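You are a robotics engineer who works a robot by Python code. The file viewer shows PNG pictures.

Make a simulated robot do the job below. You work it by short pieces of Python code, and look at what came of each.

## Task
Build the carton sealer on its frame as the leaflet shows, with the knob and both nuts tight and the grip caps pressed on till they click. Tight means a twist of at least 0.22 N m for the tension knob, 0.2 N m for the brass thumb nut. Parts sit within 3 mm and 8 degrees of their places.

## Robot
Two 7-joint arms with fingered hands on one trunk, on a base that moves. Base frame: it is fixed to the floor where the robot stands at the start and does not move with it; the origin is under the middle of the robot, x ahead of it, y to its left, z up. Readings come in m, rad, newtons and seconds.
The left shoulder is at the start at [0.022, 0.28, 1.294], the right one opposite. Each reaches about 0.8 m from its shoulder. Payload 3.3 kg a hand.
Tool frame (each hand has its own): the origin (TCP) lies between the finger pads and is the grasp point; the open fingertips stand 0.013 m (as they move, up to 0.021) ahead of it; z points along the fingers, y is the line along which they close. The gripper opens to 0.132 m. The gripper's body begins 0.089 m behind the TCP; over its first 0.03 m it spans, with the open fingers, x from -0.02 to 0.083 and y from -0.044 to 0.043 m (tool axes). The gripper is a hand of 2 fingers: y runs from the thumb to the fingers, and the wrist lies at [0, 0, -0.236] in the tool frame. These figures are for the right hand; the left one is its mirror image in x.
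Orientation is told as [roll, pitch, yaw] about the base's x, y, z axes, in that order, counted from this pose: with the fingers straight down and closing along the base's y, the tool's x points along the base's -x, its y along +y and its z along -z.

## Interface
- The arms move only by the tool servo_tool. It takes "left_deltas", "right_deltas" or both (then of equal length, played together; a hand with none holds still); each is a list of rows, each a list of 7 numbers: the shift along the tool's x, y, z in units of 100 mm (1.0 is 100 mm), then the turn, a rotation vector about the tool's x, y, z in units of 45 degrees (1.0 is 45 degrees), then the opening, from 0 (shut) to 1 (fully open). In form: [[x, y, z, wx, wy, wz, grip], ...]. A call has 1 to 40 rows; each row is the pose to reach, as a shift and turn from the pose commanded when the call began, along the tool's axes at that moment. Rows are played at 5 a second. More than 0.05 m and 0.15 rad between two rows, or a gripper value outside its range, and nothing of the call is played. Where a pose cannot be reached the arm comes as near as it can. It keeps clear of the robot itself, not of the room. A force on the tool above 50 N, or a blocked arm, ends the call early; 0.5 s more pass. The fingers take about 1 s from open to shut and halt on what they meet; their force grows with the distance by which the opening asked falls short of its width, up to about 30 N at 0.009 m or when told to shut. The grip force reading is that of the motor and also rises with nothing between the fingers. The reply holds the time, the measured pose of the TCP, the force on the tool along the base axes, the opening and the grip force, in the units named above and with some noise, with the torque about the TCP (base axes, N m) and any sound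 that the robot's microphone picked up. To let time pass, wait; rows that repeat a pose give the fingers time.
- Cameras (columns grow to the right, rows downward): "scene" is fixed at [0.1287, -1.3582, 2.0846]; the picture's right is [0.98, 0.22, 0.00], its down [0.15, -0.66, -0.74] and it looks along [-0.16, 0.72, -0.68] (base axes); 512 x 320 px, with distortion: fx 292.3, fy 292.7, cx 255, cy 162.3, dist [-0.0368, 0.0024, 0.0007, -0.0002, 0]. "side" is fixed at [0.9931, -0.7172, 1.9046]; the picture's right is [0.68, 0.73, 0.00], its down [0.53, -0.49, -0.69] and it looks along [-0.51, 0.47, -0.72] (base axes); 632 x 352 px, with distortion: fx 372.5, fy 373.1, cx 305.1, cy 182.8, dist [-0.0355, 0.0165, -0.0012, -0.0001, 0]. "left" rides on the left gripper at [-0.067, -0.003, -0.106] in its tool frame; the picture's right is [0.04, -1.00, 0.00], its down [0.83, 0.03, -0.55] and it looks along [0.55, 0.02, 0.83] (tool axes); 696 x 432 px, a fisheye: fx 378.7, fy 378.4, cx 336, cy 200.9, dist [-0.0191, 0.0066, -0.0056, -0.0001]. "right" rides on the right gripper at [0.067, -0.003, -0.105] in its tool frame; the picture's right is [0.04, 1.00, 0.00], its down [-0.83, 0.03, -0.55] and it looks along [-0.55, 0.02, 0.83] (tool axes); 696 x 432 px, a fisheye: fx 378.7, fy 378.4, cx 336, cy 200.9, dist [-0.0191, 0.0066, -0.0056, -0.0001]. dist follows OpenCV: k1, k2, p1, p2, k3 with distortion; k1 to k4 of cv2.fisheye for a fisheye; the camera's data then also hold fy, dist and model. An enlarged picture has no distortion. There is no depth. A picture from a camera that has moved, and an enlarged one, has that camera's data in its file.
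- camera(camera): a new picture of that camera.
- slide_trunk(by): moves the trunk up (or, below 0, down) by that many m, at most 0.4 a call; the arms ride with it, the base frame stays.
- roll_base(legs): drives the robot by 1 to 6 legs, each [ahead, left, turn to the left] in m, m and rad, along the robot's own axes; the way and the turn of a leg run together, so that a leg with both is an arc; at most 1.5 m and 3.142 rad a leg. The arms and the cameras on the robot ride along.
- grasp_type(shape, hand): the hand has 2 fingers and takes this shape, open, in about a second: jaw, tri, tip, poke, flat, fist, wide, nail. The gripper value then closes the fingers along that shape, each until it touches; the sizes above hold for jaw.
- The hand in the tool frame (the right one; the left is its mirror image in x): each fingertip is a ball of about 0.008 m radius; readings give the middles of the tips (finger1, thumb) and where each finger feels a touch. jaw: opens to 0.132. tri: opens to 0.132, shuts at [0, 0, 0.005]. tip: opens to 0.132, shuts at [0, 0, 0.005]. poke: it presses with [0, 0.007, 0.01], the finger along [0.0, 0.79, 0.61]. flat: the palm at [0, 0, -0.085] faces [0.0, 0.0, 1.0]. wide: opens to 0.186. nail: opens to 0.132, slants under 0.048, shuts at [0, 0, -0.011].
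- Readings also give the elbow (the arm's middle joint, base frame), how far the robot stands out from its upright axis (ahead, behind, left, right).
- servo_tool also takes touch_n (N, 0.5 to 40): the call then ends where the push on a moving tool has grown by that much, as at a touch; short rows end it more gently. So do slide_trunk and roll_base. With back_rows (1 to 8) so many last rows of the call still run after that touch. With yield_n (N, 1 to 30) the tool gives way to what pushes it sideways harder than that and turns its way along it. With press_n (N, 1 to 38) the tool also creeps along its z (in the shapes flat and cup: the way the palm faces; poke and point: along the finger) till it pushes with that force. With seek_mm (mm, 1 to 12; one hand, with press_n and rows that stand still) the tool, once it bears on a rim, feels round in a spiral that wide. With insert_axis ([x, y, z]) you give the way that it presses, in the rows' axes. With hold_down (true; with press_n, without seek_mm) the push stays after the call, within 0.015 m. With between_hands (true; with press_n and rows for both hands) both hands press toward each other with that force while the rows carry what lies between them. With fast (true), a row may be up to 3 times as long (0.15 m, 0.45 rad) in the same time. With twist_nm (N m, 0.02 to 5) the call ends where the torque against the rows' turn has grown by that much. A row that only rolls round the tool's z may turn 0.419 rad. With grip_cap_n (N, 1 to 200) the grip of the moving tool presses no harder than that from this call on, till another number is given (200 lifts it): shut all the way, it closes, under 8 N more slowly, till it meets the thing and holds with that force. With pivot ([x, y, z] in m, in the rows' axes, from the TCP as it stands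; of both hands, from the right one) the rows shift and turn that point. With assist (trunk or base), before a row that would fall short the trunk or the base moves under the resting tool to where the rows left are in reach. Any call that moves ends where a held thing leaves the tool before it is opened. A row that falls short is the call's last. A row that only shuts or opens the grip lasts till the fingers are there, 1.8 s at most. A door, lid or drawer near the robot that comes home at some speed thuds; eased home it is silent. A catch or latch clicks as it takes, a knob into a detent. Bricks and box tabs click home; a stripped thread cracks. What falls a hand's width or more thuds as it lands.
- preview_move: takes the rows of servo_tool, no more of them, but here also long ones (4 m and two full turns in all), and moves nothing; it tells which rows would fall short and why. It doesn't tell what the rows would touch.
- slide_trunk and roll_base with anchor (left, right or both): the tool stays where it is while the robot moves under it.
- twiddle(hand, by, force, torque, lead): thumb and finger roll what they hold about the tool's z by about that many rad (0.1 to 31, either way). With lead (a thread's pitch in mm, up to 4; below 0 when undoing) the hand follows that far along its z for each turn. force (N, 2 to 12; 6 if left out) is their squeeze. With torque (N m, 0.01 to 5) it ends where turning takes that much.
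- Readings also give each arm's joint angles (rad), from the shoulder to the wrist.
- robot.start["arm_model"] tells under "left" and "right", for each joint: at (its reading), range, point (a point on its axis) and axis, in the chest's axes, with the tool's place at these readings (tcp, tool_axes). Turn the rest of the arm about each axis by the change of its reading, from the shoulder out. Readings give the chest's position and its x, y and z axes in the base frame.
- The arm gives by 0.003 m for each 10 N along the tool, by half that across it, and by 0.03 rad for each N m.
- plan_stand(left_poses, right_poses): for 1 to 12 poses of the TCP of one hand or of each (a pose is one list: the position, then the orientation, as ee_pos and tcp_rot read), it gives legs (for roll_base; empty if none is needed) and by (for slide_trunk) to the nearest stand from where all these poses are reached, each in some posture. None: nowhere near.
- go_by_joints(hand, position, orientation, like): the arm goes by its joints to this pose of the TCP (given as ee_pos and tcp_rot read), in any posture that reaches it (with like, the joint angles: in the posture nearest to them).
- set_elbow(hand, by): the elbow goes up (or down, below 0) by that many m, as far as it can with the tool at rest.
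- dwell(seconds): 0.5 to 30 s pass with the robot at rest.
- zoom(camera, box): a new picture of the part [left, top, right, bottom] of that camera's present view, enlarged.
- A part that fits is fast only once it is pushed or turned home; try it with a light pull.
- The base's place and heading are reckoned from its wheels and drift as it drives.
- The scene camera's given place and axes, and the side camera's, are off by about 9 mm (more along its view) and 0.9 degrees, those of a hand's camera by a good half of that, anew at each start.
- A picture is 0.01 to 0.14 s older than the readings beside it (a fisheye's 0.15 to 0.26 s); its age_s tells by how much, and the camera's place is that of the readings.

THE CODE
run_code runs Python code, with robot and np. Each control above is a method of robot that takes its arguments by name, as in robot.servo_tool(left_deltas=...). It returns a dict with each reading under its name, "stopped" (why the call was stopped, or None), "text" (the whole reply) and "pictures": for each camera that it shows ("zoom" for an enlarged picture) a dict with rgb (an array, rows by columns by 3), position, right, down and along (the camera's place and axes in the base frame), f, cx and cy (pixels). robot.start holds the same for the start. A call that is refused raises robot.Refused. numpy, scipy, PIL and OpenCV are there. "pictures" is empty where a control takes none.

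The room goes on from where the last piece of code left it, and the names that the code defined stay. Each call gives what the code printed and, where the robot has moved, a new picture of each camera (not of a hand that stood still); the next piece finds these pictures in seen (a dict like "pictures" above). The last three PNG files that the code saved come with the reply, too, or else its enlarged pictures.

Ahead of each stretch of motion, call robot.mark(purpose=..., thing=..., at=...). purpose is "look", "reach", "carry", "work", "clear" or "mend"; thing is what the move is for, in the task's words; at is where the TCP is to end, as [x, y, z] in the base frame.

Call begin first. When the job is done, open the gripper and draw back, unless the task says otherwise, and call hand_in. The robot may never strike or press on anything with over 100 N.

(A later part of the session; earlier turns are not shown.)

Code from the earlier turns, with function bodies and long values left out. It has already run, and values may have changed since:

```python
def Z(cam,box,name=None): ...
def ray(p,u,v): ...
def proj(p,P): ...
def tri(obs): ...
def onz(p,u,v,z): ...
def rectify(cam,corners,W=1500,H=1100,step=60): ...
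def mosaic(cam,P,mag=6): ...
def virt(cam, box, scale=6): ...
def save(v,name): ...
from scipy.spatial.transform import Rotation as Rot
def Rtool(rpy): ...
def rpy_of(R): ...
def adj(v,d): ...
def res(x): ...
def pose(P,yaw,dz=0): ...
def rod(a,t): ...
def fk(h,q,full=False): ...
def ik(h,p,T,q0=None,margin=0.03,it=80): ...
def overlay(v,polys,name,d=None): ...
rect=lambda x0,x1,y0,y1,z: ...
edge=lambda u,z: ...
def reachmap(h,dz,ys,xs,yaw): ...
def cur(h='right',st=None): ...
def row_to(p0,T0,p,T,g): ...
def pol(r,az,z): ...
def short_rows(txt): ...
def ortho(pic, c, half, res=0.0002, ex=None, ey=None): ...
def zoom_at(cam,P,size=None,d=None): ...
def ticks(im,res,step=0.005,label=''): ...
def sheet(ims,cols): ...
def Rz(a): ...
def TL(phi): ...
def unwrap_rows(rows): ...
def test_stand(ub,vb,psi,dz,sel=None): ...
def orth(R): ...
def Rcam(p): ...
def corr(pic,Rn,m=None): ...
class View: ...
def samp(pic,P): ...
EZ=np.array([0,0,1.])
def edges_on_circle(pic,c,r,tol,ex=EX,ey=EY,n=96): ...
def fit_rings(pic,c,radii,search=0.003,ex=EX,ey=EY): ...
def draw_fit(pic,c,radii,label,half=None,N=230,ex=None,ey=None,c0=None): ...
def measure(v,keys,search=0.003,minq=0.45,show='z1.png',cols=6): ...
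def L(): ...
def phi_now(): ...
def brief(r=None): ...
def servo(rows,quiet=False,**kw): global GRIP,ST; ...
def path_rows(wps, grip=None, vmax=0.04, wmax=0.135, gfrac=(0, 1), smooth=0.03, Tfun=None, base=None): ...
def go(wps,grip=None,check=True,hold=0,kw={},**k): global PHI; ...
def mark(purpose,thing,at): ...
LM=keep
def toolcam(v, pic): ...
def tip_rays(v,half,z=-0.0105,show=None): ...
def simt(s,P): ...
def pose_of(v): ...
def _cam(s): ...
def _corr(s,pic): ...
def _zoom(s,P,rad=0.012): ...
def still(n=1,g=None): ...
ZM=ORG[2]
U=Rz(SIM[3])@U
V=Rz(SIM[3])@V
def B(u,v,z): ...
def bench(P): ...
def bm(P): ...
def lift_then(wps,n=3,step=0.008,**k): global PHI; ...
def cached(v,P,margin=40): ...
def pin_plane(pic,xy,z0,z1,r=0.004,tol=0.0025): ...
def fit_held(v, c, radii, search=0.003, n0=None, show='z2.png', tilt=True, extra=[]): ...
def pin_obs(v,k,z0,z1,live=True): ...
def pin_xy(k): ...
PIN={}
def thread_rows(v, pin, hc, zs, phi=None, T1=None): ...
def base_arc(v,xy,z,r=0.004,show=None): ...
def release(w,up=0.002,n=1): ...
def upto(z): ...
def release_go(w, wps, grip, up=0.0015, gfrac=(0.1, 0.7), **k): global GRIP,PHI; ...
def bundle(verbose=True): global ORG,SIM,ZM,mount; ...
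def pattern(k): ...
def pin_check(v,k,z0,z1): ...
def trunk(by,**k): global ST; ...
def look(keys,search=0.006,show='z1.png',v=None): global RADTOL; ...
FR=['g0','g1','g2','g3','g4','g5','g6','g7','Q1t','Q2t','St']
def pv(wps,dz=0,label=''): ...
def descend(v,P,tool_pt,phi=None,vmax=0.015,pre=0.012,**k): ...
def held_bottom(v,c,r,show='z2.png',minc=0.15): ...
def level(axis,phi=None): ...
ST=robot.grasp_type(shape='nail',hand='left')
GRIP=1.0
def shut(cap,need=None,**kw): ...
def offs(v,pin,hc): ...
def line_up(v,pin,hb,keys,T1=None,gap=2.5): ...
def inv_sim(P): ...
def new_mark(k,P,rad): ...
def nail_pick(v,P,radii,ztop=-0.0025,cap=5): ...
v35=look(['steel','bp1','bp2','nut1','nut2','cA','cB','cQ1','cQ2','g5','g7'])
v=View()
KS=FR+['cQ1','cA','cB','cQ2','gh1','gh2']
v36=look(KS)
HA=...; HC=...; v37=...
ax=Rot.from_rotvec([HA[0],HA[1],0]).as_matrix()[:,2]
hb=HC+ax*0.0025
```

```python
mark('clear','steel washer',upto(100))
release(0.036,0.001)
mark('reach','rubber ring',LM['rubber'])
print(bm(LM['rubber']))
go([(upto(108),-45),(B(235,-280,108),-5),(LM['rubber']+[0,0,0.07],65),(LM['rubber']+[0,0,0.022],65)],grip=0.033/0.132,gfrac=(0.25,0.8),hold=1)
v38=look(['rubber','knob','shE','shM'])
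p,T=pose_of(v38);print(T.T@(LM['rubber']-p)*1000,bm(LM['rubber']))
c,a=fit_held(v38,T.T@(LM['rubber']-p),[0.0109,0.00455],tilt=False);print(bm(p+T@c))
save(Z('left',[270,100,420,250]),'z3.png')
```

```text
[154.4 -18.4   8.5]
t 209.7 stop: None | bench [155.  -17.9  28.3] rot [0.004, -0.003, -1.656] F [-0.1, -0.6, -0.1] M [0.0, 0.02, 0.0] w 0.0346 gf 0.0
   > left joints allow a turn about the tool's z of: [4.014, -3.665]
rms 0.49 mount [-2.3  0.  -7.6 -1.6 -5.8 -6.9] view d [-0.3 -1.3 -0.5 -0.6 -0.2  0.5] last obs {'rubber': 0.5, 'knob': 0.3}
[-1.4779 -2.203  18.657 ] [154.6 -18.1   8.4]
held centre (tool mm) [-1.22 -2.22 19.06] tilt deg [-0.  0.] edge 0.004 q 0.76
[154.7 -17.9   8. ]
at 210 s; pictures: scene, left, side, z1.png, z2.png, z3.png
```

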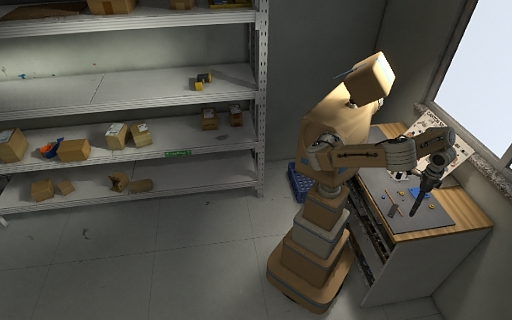

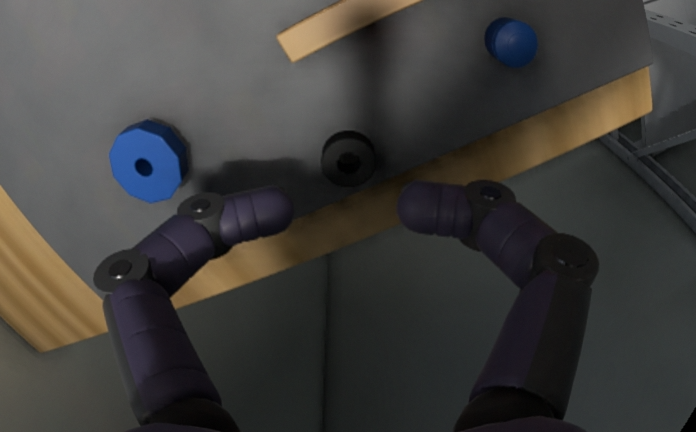

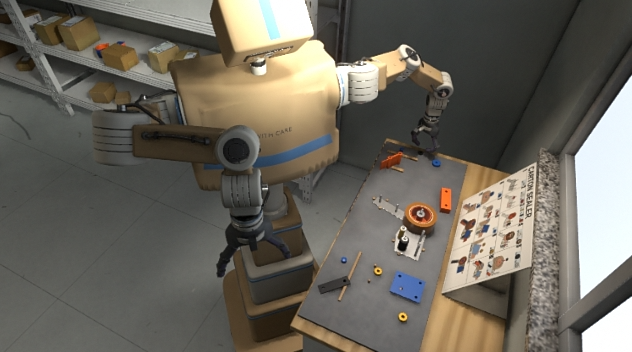

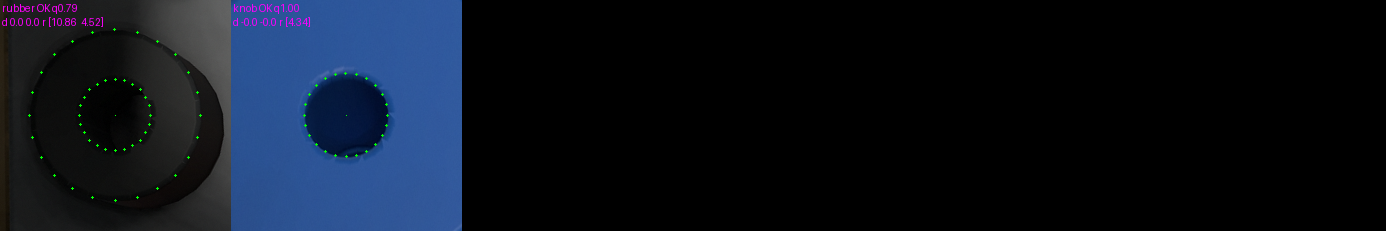

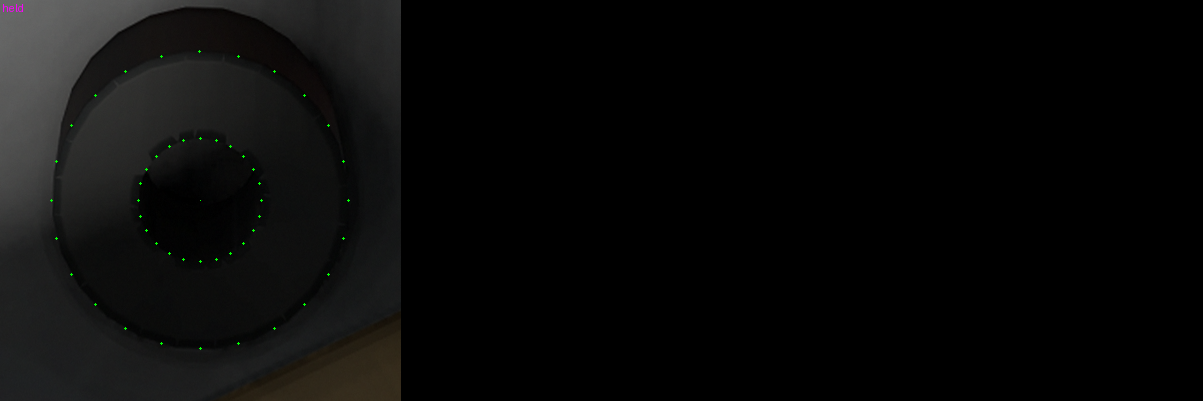

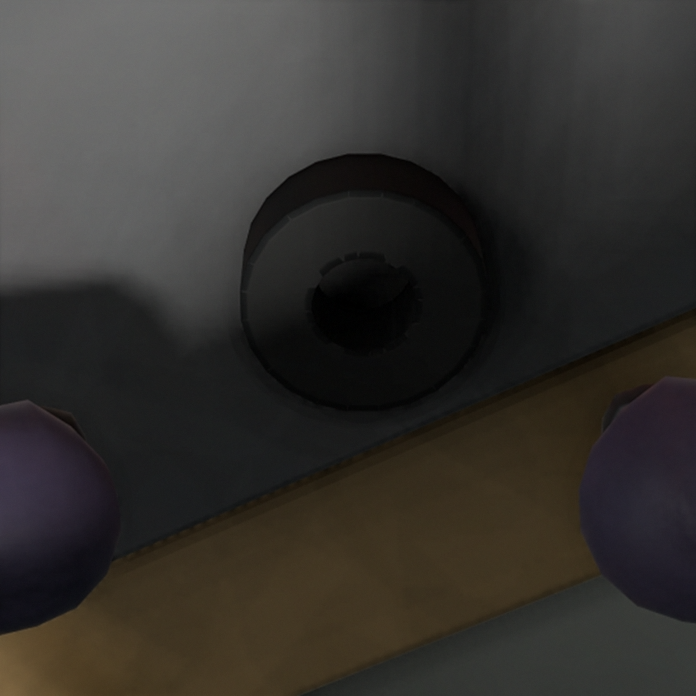

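```python
nail_pick(v38,LM['rubber'],[0.0109,0.00455],ztop=-0.0075,cap=6)
mark('carry','rubber ring',PIN['S']-[0,0,0.02])
servo([[0,0,-0.06*(i+1),0,0,0,0] for i in range(2)])
v=View();HC,HA=fit_held(v,[0,-0.001,-0.0105],[0.0109,0.00455])
save(Z('left',[270,125,420,275]),'z3.png')
```

```text
t 211.3 stop: None | bench [153.1 -19.7   3.7] rot [0.002, -0.004, -1.644] F [-0.5, 0.5, 0.4] M [0.01, -0.07, -0.02] w 0.0346 gf 0.1
   > left joints allow a turn about the tool's z of: [3.84, -3.491]
held centre (tool mm) [-0.1  -1.1  -5.77] tilt deg [-0. -0.] edge 0.017 q 0.74
t 212.5 stop: None | bench [155.7 -18.1  -1.4] rot [0.002, 0.0, -1.645] F [-0.1, 0.7, -0.5] M [0.02, -0.02, 0.0] w 0.0346 gf 0.1
   > left_mean force: [0.09, 0.03, -0.18]
   > right_mean force: [0.04, -0.02, 0.12]
   > left joints allow a turn about the tool's z of: [3.84, -3.491]
t 213.3 stop: None | bench [153.9 -18.9  -3.8] rot [0.002, -0.002, -1.645] F [-0.8, 0.5, 0.5] M [0.01, -0.03, 0.0] w 0.0346 gf 0.1
   > left_mean force: [0.11, 0.19, -0.36]
   > right_mean force: [-0.04, -0.13, -0.11]
   > left joints allow a turn about the tool's z of: [3.84, -3.491]
t 215.4 stop: None | bench [153.5 -17.9  -3.1] rot [0.001, 0.0, -1.644] F [-1.1, 0.8, 3.7] M [0.0, 0.03, -0.02] w 0.0185 gf 6.0
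   > left_mean force: [-0.25, 1.24, 2.96]
   > left_touch: [[0.0017, 0.0108, -0.0108], [-0.0021, -0.0145, -0.009]]
   > right_mean force: [-0.02, 0.18, 0.11]
   > left joints allow a turn about the tool's z of: [3.665, -3.491]
t 216.2 stop: None | bench [154.9 -18.4   7.2] rot [0.0, -0.002, -1.642] F [0.5, 0.6, -0.3] M [0.0, 0.0, 0.02] w 0.0179 gf 6.0
   > left_touch: [[0.0014, 0.0098, -0.0114], [-0.0014, -0.0123, -0.0115]]
   > left joints allow a turn about the tool's z of: [3.84, -3.491]
held centre (tool mm) [ -0.24  -1.21 -11.14] tilt deg [-1.8  0.4] edge 0.046 q 0.58
at 216 s; pictures: scene, left, side, z2.png, z3.png
```

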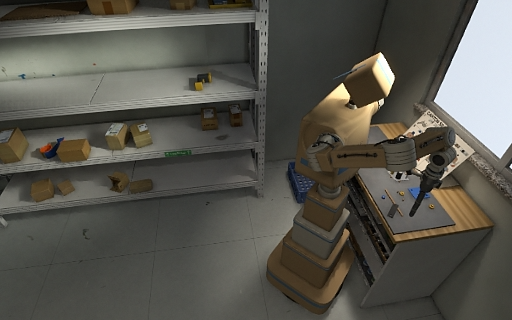

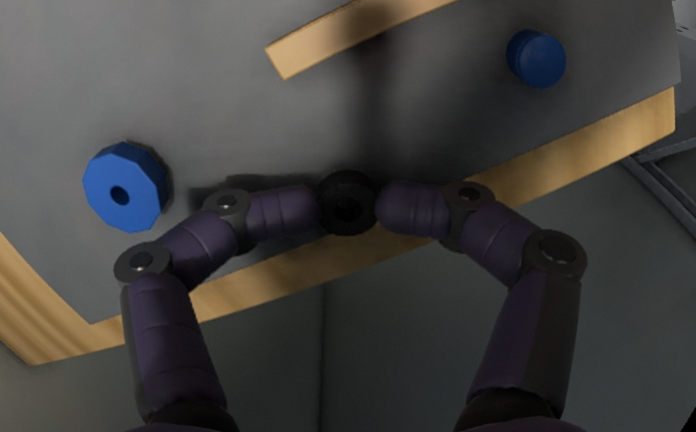

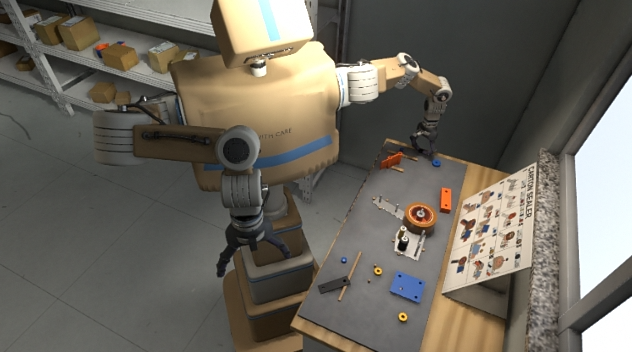

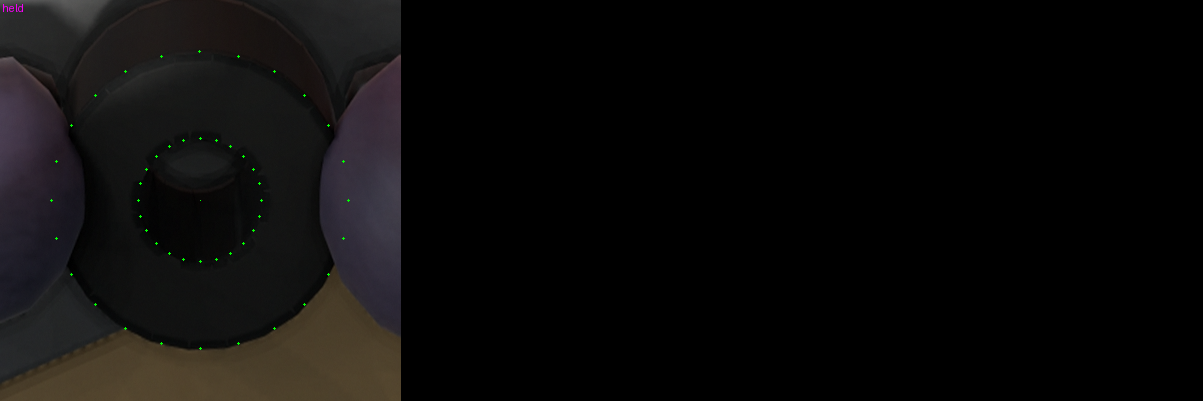

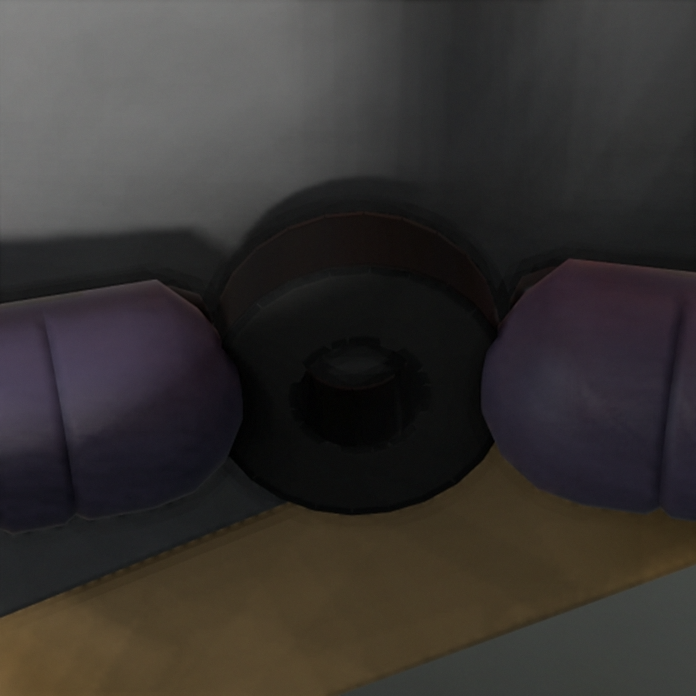

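```python
go([(B(160,-35,70),60),(B(225,-200,102),15),(B(236,-380,104),-18),(PIN['S']+[0,0,0.012],-20)],smooth=0.025,vmax=0.032,hold=1)
assert ST['stopped'] is None and 'left_touch' in ST['text']
v39=look(KS)
HC,HA=fit_held(v39,HC,[0.0109,0.00455])
ax=Rot.from_rotvec([HA[0],HA[1],0]).as_matrix()[:,2];hb=HC+ax*0.008
h2=held_bottom(v39,hb,0.0109,minc=0.5,show='z3.png')
if np.abs(np.degrees(HA)).max()<6:
    v40=line_up(v39,PIN['S'],hb,KS,gap=3.5)
```

```text
t 217.7 stop: stopped in row 6 (left hand): the held thing left the tool; the commanded pose is now the measured one | bench [170.6 -62.5  74.5] rot [-0.001, 0.004, -1.877] F [-0.2, -0.4, 0.4] M [-0.04, -0.02, -0.01] w 0.0022 gf 0.1
   > left joints allow a turn about the tool's z of: [4.538, -2.443]
   > stopped in row 6 (left hand): the held thing left the tool; the commanded pose is now the measured one
Traceback (most recent call last):
  File "code81", line 3, in <module>
    assert ST['stopped'] is None and 'left_touch' in ST['text']
           ^^^^^^^^^^^^^^^^^^^^^^^^^^^^^^^^^^^^^^^^^^^^^^^^^^^^
AssertionError
at 218 s; pictures: scene, left, side
```

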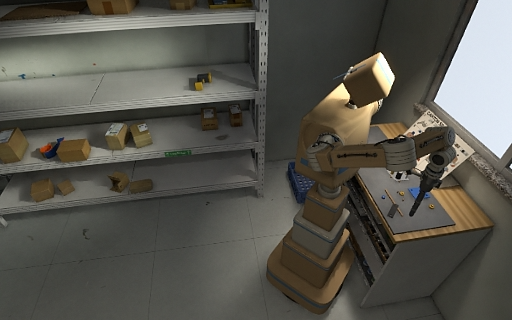

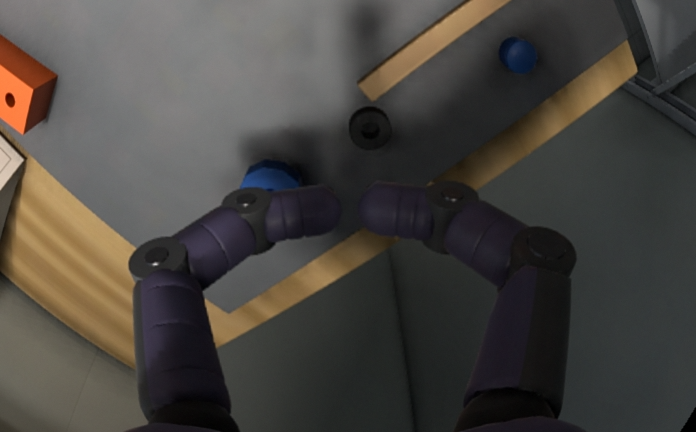

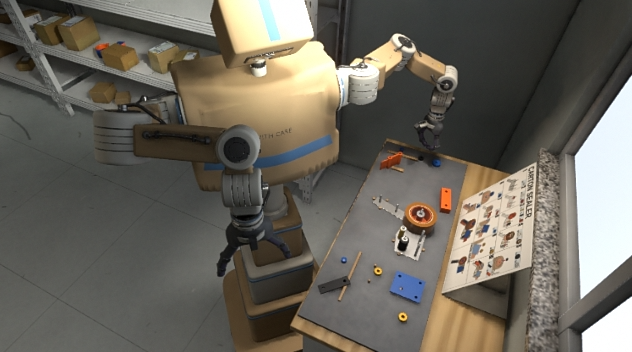

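```python
PHI=phi_now();print(PHI)
v41=look(['gh1','gh2','knob','shE','shM'],show=None)
P=onz(v41.cam(),369,129,ZM+0.008);z=v41.zoom(P,0.015);c,r,q=fit_rings(z,P,[0.0109,0.00455],0.003);print(bm(c),r,q)
new_mark('rubber2',c,[0.0109,0.00455])
z=Z('left',[290,0,560,200]);z=_corr(v41,z)
im=ticks(ortho(z,B(140,-55,7),0.06,0.00015),0.00015,label='centre (140,-55,7)');save(im,'z1.png')
print(bm(LM['knob']),bm(LM['capL']))
```

```text
51.81281818347039
rms 0.49 mount [-2.2  0.  -7.6 -1.6 -5.9 -6.6] view d [-1.3 -1.1 -1.3 -0.3  1.3 -0.7] last obs {'gh1': 0.3}
[162.6 -50.5   8. ] [0.0108 0.0045] 0.7083333333333334
[229.4 -59.1  13.6] [ 77.2 -36.1   9. ]
at 218 s; pictures: z1.png
```

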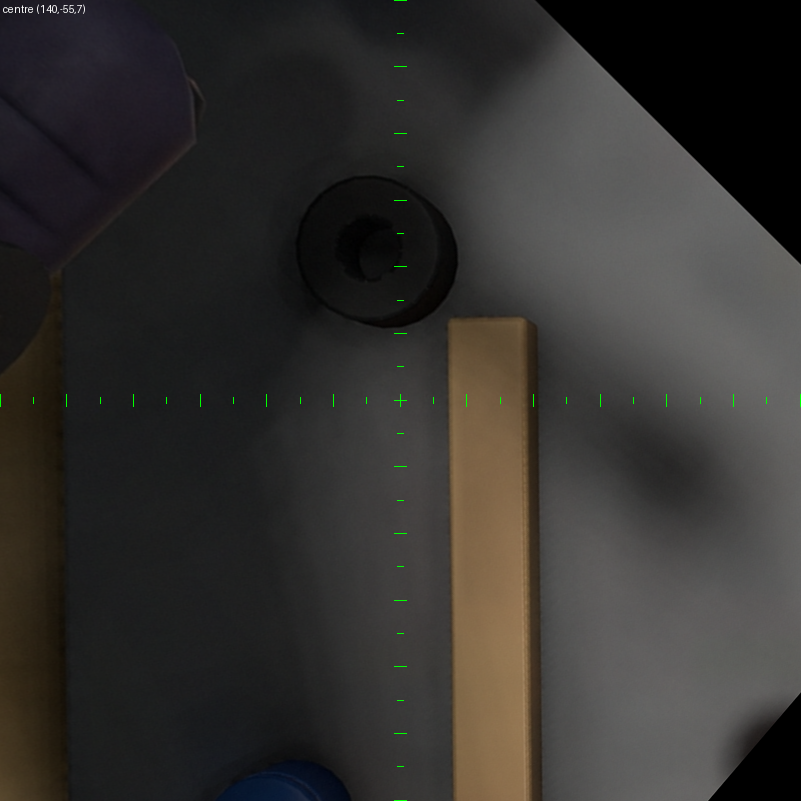

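```python
mark('mend','rubber ring',LM['rubber2'])
go([(LM['rubber2']+[0,0,0.016],42)],grip=0.032/0.132,hold=1,base=pose_of(v41),gfrac=(0,0.6),vmax=0.025)
v42=look(['rubber2','knob','gh1','shE'])
p,T=pose_of(v42);print(T.T@(LM['rubber2']-p)*1000,bm(LM['rubber2']))
c,a=fit_held(v42,T.T@(LM['rubber2']-p),[0.0109,0.00455],tilt=False,show=None);print(bm(p+T@c))
z=_corr(v42,Z('left',[230,0,470,240]))
save(ticks(ortho(z,B(140,-55,7),0.05,0.00015),0.00015,label='centre (140,-55,7)'),'z2.png')
```

```text
t 219.2 stop: None | bench [164.4 -49.   25.2] rot [-0.002, 0.001, -2.044] F [-0.8, 0.4, -0.2] M [-0.01, -0.03, 0.05] w 0.0306 gf 0.1
   > left joints allow a turn about the tool's z of: [3.84, -2.967]
rms 0.50 mount [-2.2  0.  -7.5 -1.6 -6.  -6.5] view d [-0.6 -0.4  1.2  0.2 -0.2 -0.2] last obs {'rubber2': 0.5, 'knob': 0.5}
[-1.6235  0.2324 17.3475] [163.7 -51.1   8.6]
held centre (tool mm) [-1.86  0.24 16.8 ] tilt deg [-0.  0.] edge 0.011 q 0.7
[163.5 -51.3   9.2]
at 219 s; pictures: scene, left, side, z1.png, z2.png
```

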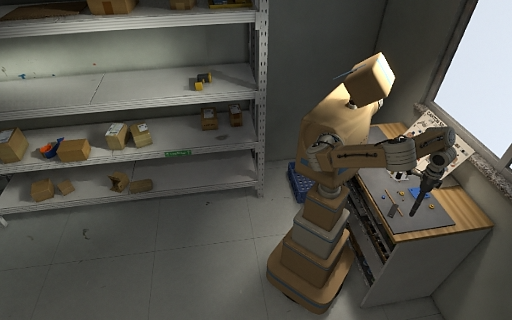

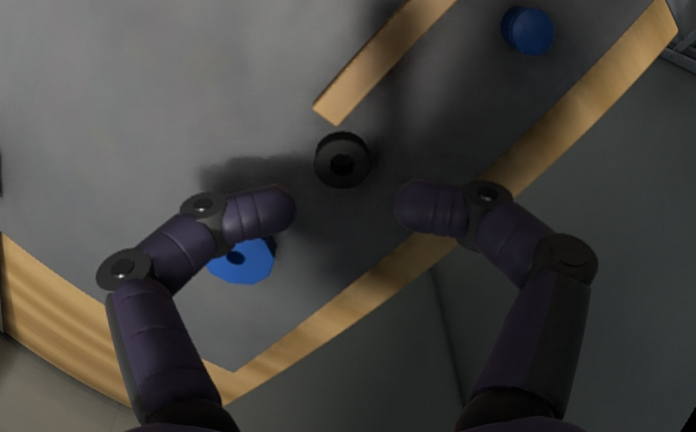

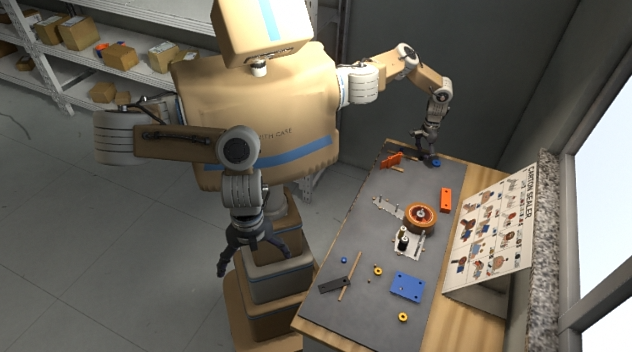

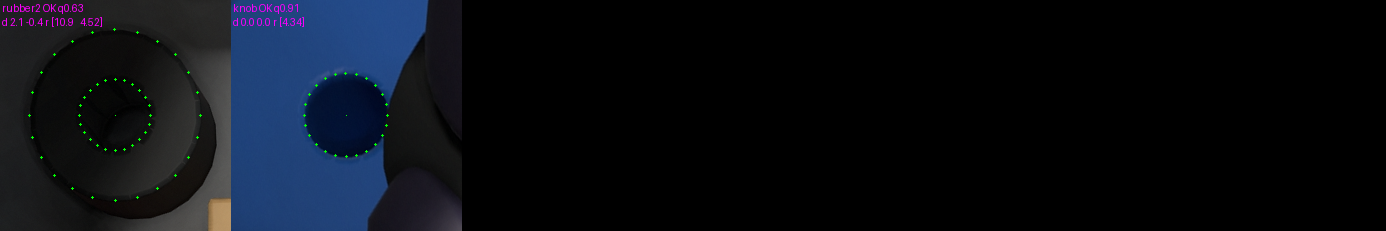

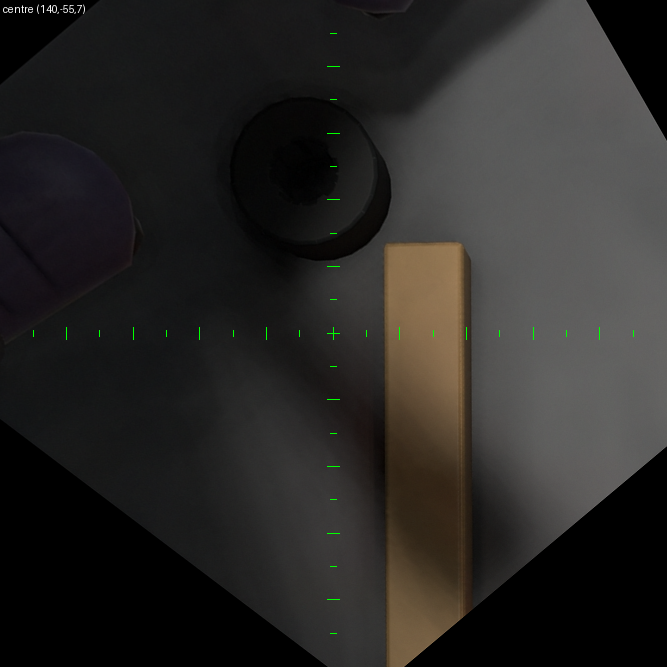

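```python
nail_pick(v42,LM['rubber2'],[0.0109,0.00455],ztop=-0.009,cap=4)
p0_,T0_=L();d=U*-0.0247+V*-0.0175
R_=lambda a:Rz(np.radians(a))@T0_
rows=[row_to(p0_,T0_,p0_+dd,R_(a),0.0) for dd,a in[(EZ*0.005,0),(EZ*0.0105,0),(EZ*0.012+d*0.3,-5),(EZ*0.012+d*0.7,-12),(EZ*0.0115+d,-17),(EZ*0.0085+d,-17),(EZ*0.008+d,-17)]]
servo(rows);PHI=25
v=View();HC,HA=fit_held(v,[0,-0.001,-0.011],[0.0109,0.00455])
save(Z('left',[270,115,430,275]),'z3.png')
```

```text
t 220.7 stop: None | bench [163.4 -51.3  -1.6] rot [-0.002, 0.004, -2.049] F [-0.4, 0.8, -0.5] M [0.0, 0.0, 0.0] w 0.0306 gf 0.0
   > left joints allow a turn about the tool's z of: [3.491, -3.316]
held centre (tool mm) [ 0.42  0.36 -9.12] tilt deg [-0.  0.] edge 0.132 q 0.76
t 221.7 stop: None | bench [162.3 -52.1  -2.3] rot [-0.004, 0.003, -2.047] F [-0.6, -1.1, 2.0] M [0.01, -0.01, 0.0] w 0.0312 gf 0.1
   > left_mean force: [-0.51, -0.21, 1.71]
   > left_touch: [[-0.0022, 0.0198, -0.0028], [-0.001, -0.024, -0.003]]
   > right_mean force: [0.05, 0.16, 0.11]
   > left joints allow a turn about the tool's z of: [3.491, -3.316]
t 222.8 stop: None | bench [162.7 -51.8  -4.1] rot [-0.004, 0.005, -2.05] F [-0.3, 1.6, 2.8] M [-0.02, 0.02, -0.02] w 0.0186 gf 3.3
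   > left_mean force: [-0.53, 0.14, 2.21]
   > left_touch: [[-0.0001, 0.0125, -0.0085], [0.0002, -0.0154, -0.0069]]
   > right_mean force: [0.12, -0.12, -0.06]
   > left joints allow a turn about the tool's z of: [3.491, -3.316]
t 224.4 stop: None | bench [137.6 -68.    4.1] rot [-0.007, 0.005, -2.341] F [-0.2, -0.3, 1.2] M [0.0, -0.01, -0.02] w 0.0175 gf 4.5
   > left_touch: [[0.0009, 0.0091, -0.0106], [0.0003, -0.0112, -0.0121]]
   > left joints allow a turn about the tool's z of: [3.316, -2.967]
held centre (tool mm) [ -0.29  -1.39 -11.57] tilt deg [ 0.4 -0.2] edge 0.01 q 0.68
at 224 s; pictures: scene, left, side, z2.png, z3.png
```

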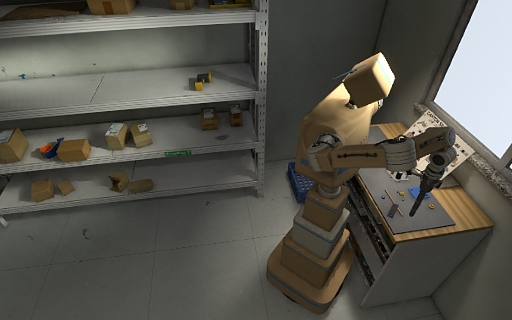

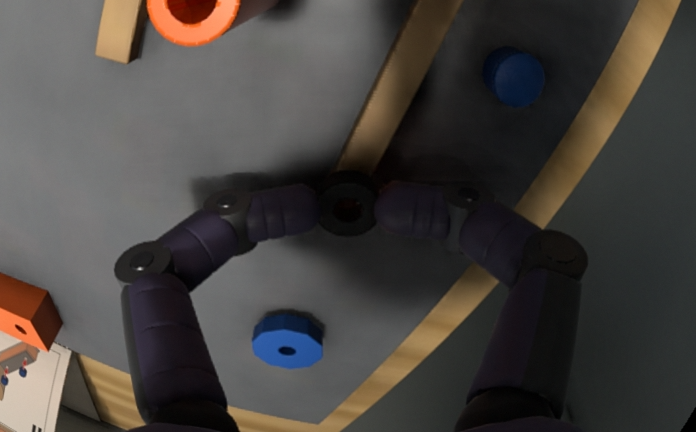

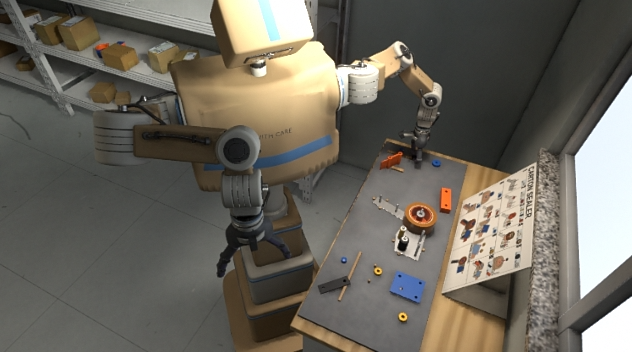

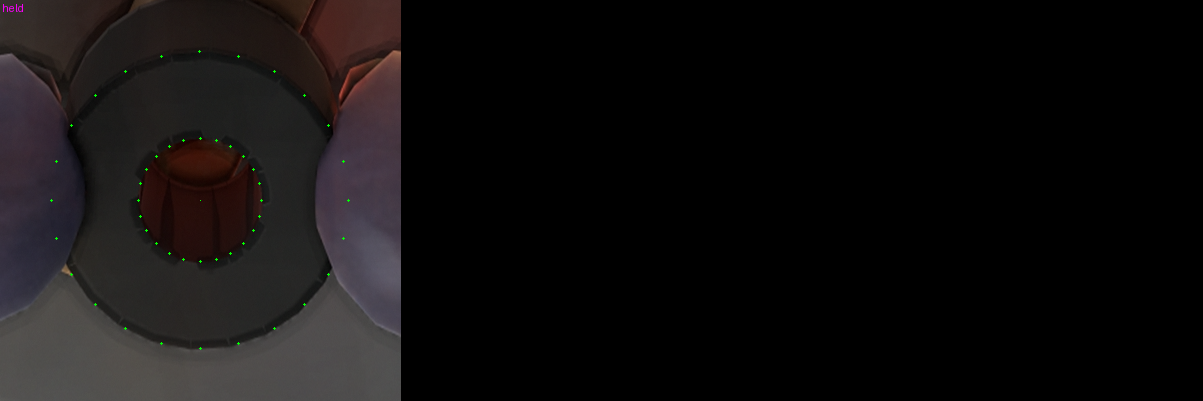

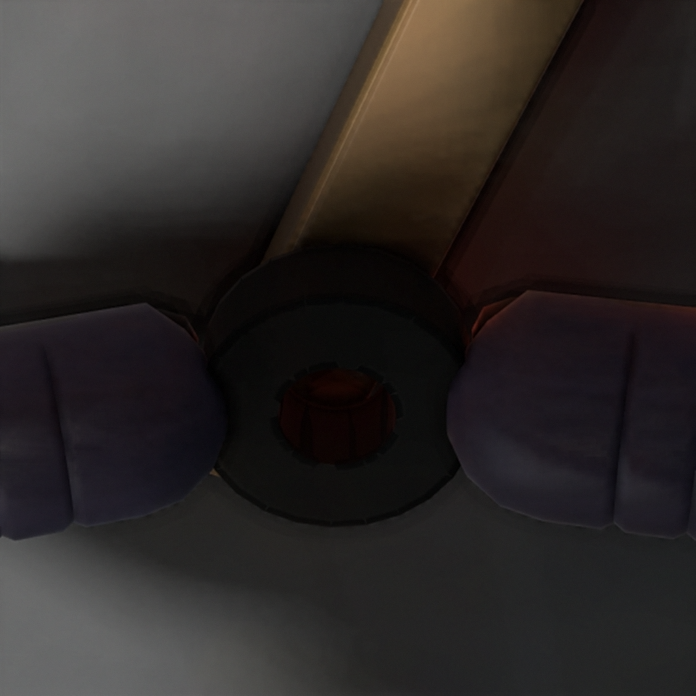

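```python
servo([[0,0,0.008,0,0,0,0.0],[0,0,0.008,0,0,0,0.028/0.132],[0,0,0.008,0,0,0,0.028/0.132],[0,0,0.048,0,0,0,0.028/0.132],[0,0,0.048,0,0,0,0.028/0.132]])
v=View();c,a=fit_held(v,[0,-0.001,-0.015],[0.0109,0.00455],tilt=False)
save(Z('left',[270,125,430,285]),'z3.png')
```

```text
t 226.5 stop: None | bench [138.9 -68.   -2.3] rot [-0.004, 0.005, -2.35] F [-0.1, 0.6, 0.8] M [-0.02, 0.02, 0.01] w 0.0283 gf 0.0
   > left joints allow a turn about the tool's z of: [3.316, -3.142]
held centre (tool mm) [  0.27  -1.33 -17.68] tilt deg [-0. -0.] edge 0.009 q 0.79
at 226 s; pictures: scene, left, side, z2.png, z3.png
```

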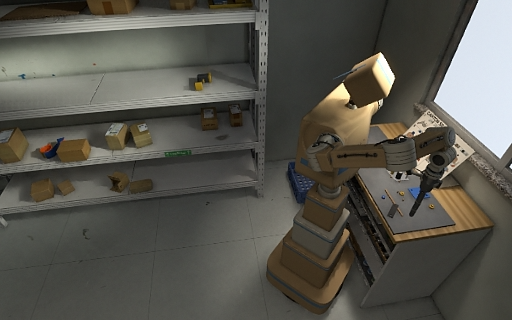

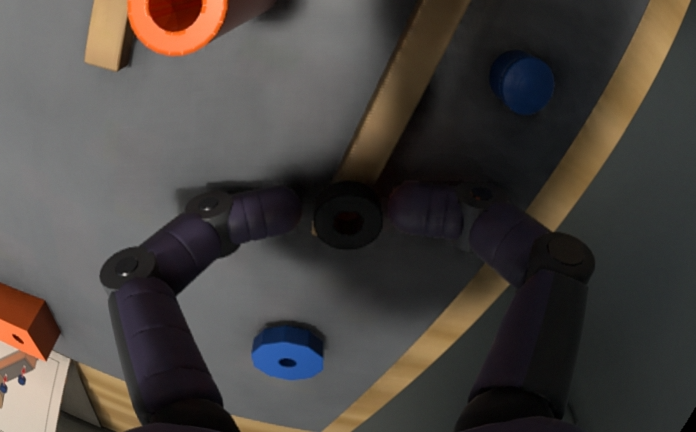

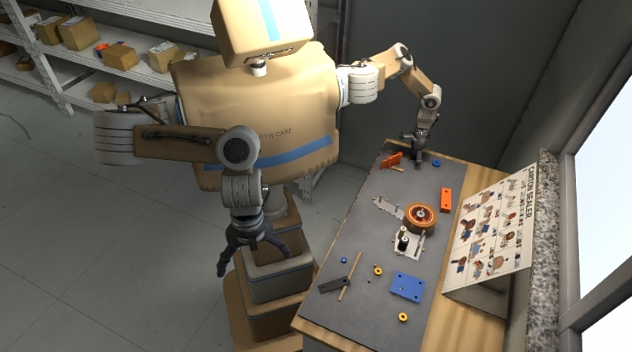

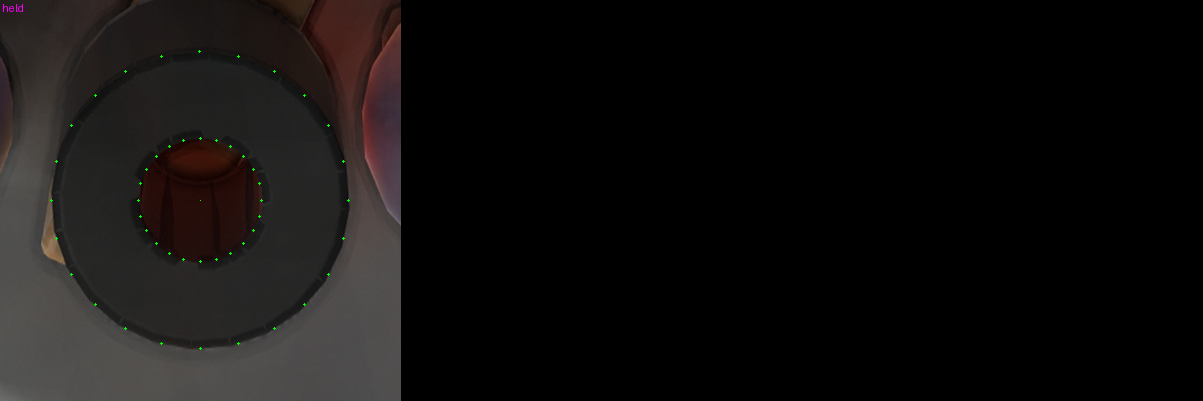

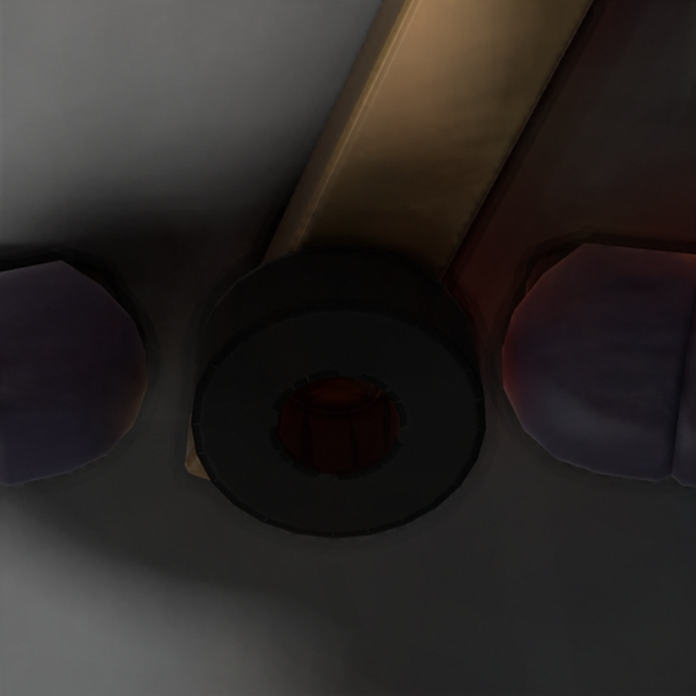

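```python
servo([[0,0,-0.028,0,0,0,GRIP]]*2)
v=View();c,a=fit_held(v,[0,-0.001,-0.0155],[0.0109,0.00455],tilt=False,show=None)
if -0.0168<c[2]<-0.0135:
    shut(5)
    mark('carry','rubber ring',PIN['S']-[0,0,0.02])
    go([(upto(30),22)],vmax=0.015,hold=1)
    v=View();HC,HA=fit_held(v,c,[0.0109,0.00455])
```

```text
t 227.0 stop: None | bench [137.8 -68.4   2.3] rot [-0.004, 0.005, -2.35] F [-0.1, 0.1, -0.3] M [0.0, 0.0, 0.03] w 0.0283 gf 0.1
   > left joints allow a turn about the tool's z of: [3.316, -3.142]
held centre (tool mm) [ -0.6   -1.19 -15.95] tilt deg [-0. -0.] edge 0.009 q 0.8
t 228.6 stop: None | bench [138.9 -68.8   2. ] rot [-0.004, 0.005, -2.35] F [0.1, 0.2, -0.1] M [0.01, 0.01, -0.02] w 0.017 gf 4.9
   > left_mean force: [0.05, -0.25, 0.19]
   > left_touch: [[-0.0004, 0.0092, -0.011], [0.0008, -0.0112, -0.0117]]
   > right_mean force: [-0.11, 0.07, 0.29]
   > left joints allow a turn about the tool's z of: [3.316, -3.142]
t 229.7 stop: None | bench [136.8 -68.7  30.4] rot [-0.001, 0.0, -2.393] F [-0.9, -0.5, 0.2] M [-0.03, -0.01, -0.01] w 0.0169 gf 5.0
   > left_touch: [[-0.001, 0.0089, -0.0116], [0.0001, -0.0114, -0.0117]]
   > left joints allow a turn about the tool's z of: [3.491, -2.967]
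held centre (tool mm) [ -0.78  -1.71 -14.66] tilt deg [-1.4 -0. ] edge -0.008 q 0.77
at 230 s; pictures: scene, left, side, z2.png
```

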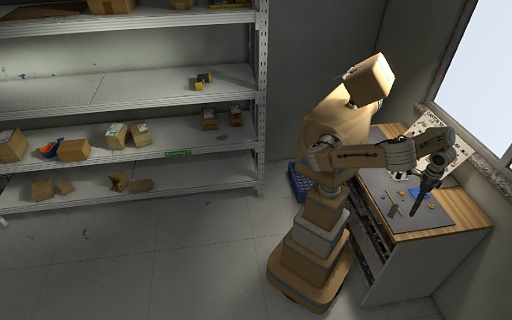

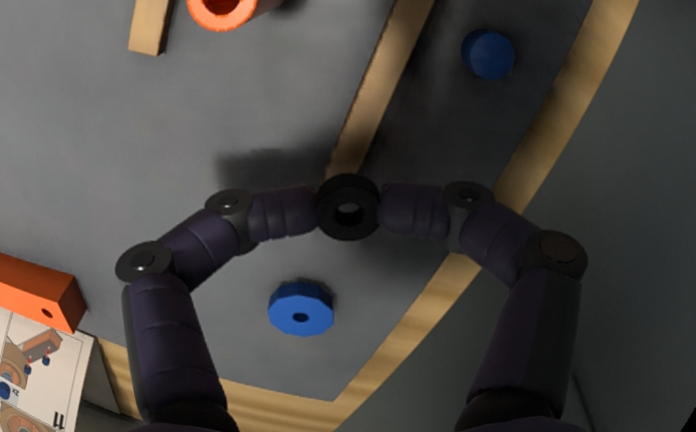

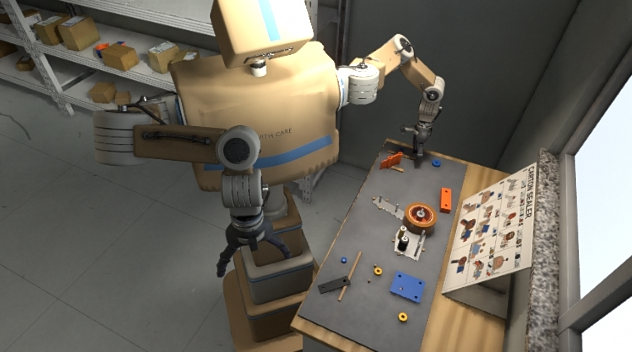

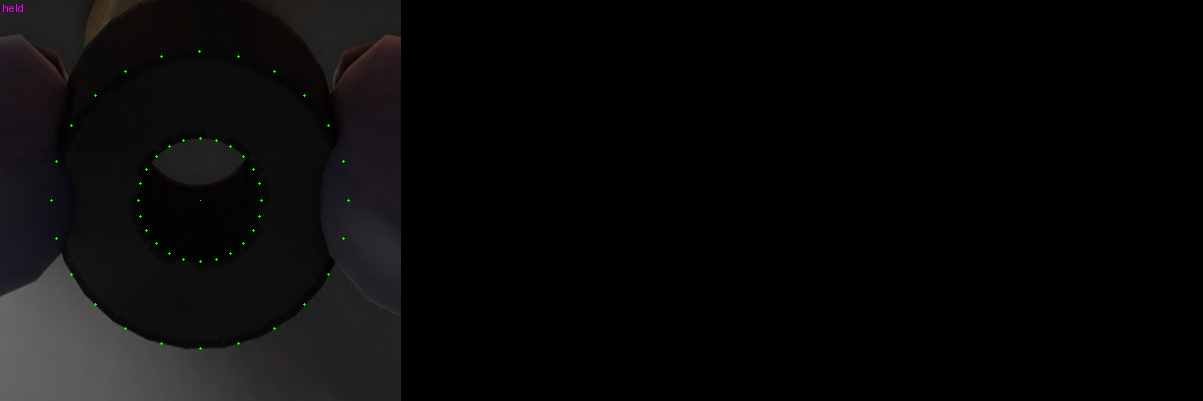

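```python
go([(B(185,-130,38),10),(B(228,-255,62),-10)],vmax=0.028,hold=1)
assert ST['stopped'] is None and 'left_touch' in ST['text']
v=View();H2,A2=fit_held(v,HC,[0.0109,0.00455])
if np.linalg.norm(H2-HC)<0.0012:
    go([(B(232,-320,98),-17),(PIN['S']+[0,0,0.014],-20),(PIN['S']+[0,0,0.008],-20)],smooth=0.015,vmax=0.028,hold=1)
    assert ST['stopped'] is None and 'left_touch' in ST['text']
    v43=look(KS)
    HC,HA=fit_held(v43,H2,[0.0109,0.00455])
    ax=Rot.from_rotvec([HA[0],HA[1],0]).as_matrix()[:,2];hb=HC+ax*0.008
    if np.abs(np.degrees(HA)).max()<6: v44=line_up(v43,PIN['S'],hb,KS,gap=3.5)
```

```text
t 232.1 stop: None | bench [ 229.6 -254.8   62.5] rot [0.001, 0.0, -2.956] F [0.0, 0.4, -0.6] M [0.0, -0.01, 0.01] w 0.0169 gf 4.8
   > left_touch: [[0.0001, 0.0096, -0.0111], [0.0003, -0.0111, -0.012]]
   > left joints allow a turn about the tool's z of: [3.491, -2.618]
held centre (tool mm) [ -1.29  -1.68 -15.26] tilt deg [-1.4 -0.6] edge 0.055 q 0.68
t 234.0 stop: None | bench [ 238.1 -399.1   91.6] rot [0.002, 0.002, -3.128] F [-0.2, 0.3, -0.5] M [-0.01, 0.0, 0.02] w 0.0169 gf 5.3
   > left_touch: [[-0.0001, 0.0093, -0.0116], [0.0005, -0.0119, -0.0122]]
   > left joints allow a turn about the tool's z of: [3.84, -2.094]
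rms 0.50 mount [-2.2  0.  -7.5 -1.6 -6.  -6.5] view d [-0.1  1.7  0.4  1.5  0.1  0.5] last obs {'g5': 0.2, 'cA': 0.3, 'cB': 0.4, 'cQ2': 0.2, 'gh1': 0.2, 'gh2': 0.1}
held centre (tool mm) [ -1.    -1.72 -15.07] tilt deg [-1.1 -0.3] edge 0.017 q 0.7
now off (u,v,z) [ 0.91  2.11 15.97]
t 235.1 stop: None | bench [ 235.1 -399.6   79.7] rot [-0.003, -0.001, -3.136] F [-0.8, 0.6, 0.3] M [-0.02, 0.0, 0.01] w 0.0169 gf 5.0
   > left_touch: [[0.0011, 0.0096, -0.0112], [-0.0003, -0.0108, -0.012]]
   > left joints allow a turn about the tool's z of: [3.84, -2.094]
rms 0.50 mount [-2.2  0.  -7.5 -1.5 -6.1 -6.6] view d [-1.1 -0.  -1.  -2.3 -0.3  1.1] last obs {'g5': 0.3, 'Q1t': 0.2, 'cQ1': 0.2, 'cA': 0.1, 'cB': 0.5, 'cQ2': 0.3, 'gh1': 0.2, 'gh2': 0.2}
left over [-0.96 -0.72  2.71]
at 235 s; pictures: scene, left, side, z2.png, z1.png
```

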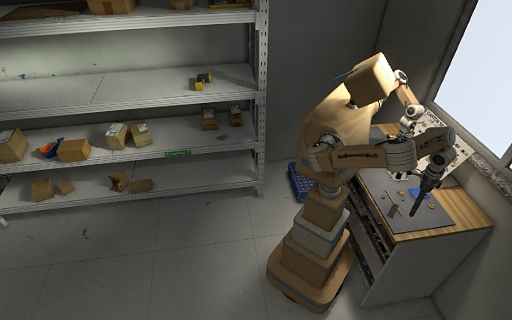

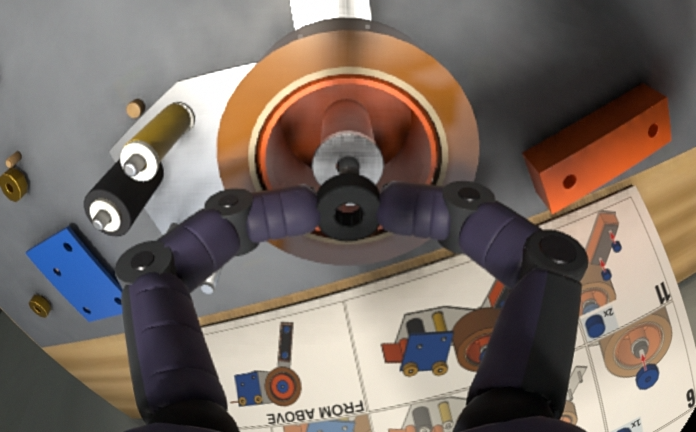

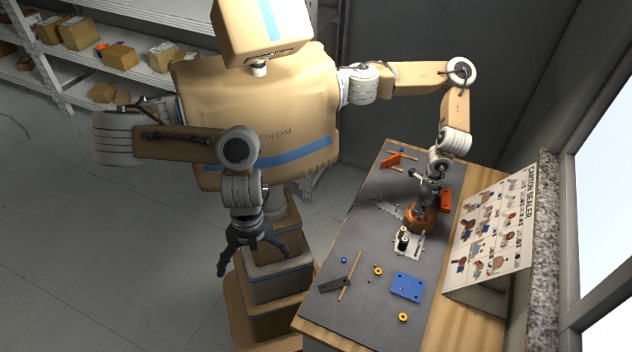

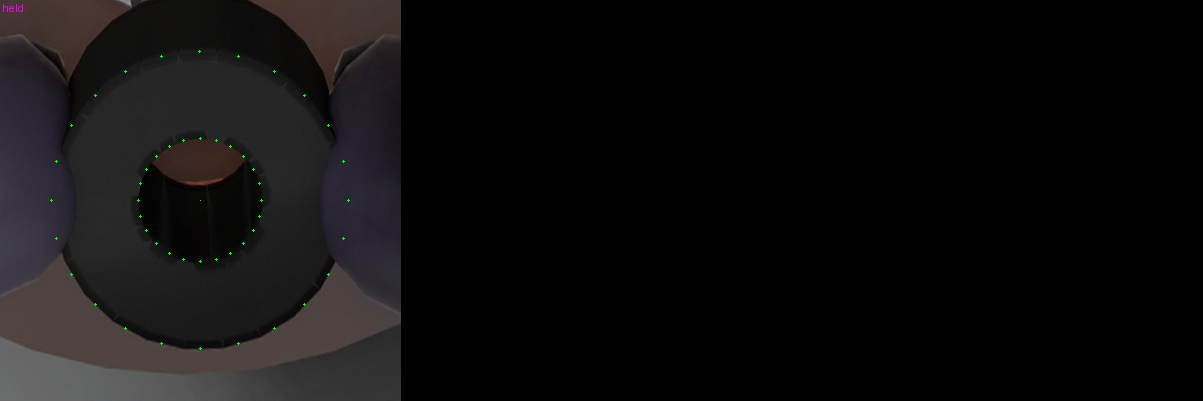

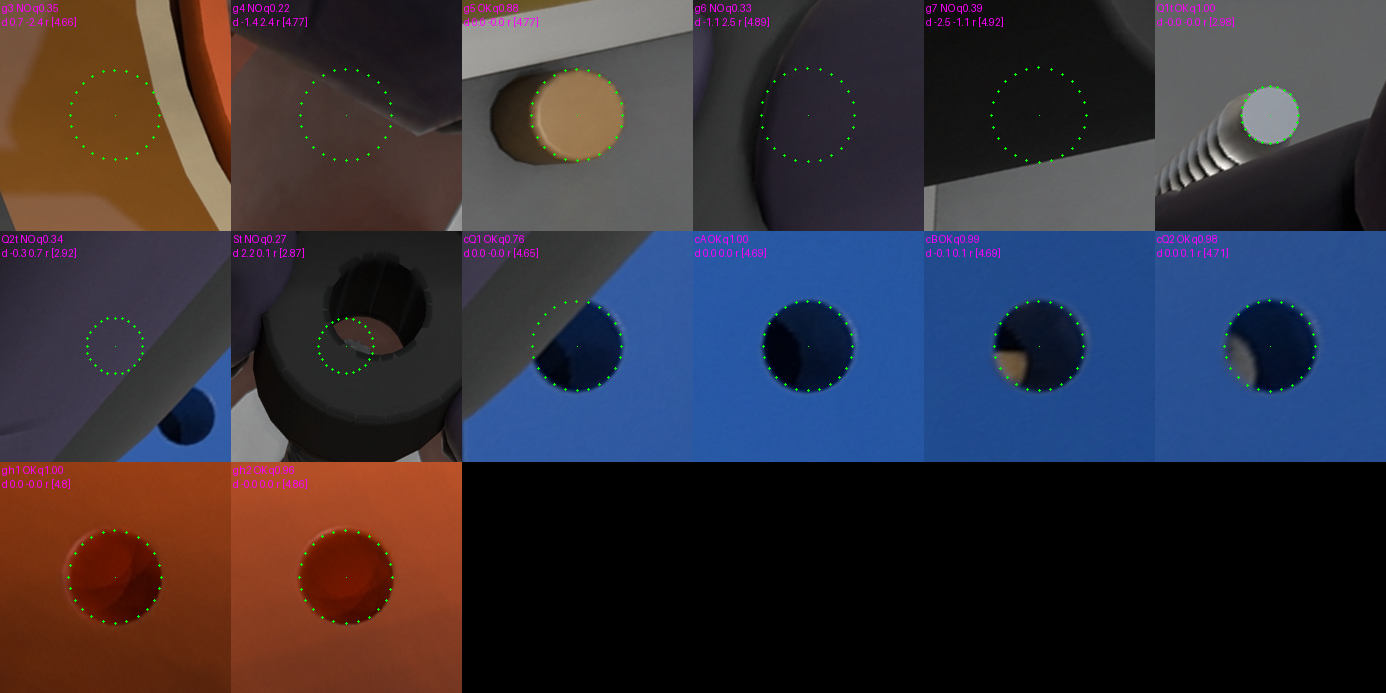

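```python
servo(thread_rows(v44,PIN['S'],hb,[85,84.5,82.5,80,76,72,68,66,66],T1=pose_of(v44)[1]),touch_n=2.5)
save(Z('left',[270,115,430,275]),'z1.png')
```

```text
now off (u,v,z) [-0.98 -0.71  2.67]
t 236.7 stop: stopped in row 5 (left hand): the force on the tool changed by as much as was asked; the commanded pose now lies on the row's line, as far along as the tool got | bench [ 237.9 -400.8   74.9] rot [-0.003, -0.001, -3.136] F [-1.9, 0.0, -0.8] M [0.03, 0.01, -0.02] w 0.0161 gf 5.5
   > left_touch: [[-0.0004, 0.0094, -0.0107], [0.0001, -0.0112, -0.0118]]
   > left joints allow a turn about the tool's z of: [3.84, -2.094]
   > stopped in row 5 (left hand): the force on the tool changed by as much as was asked; the commanded pose now lies on the row's line, as far along as the tool got
at 237 s; pictures: scene, left, side, z1.png
```

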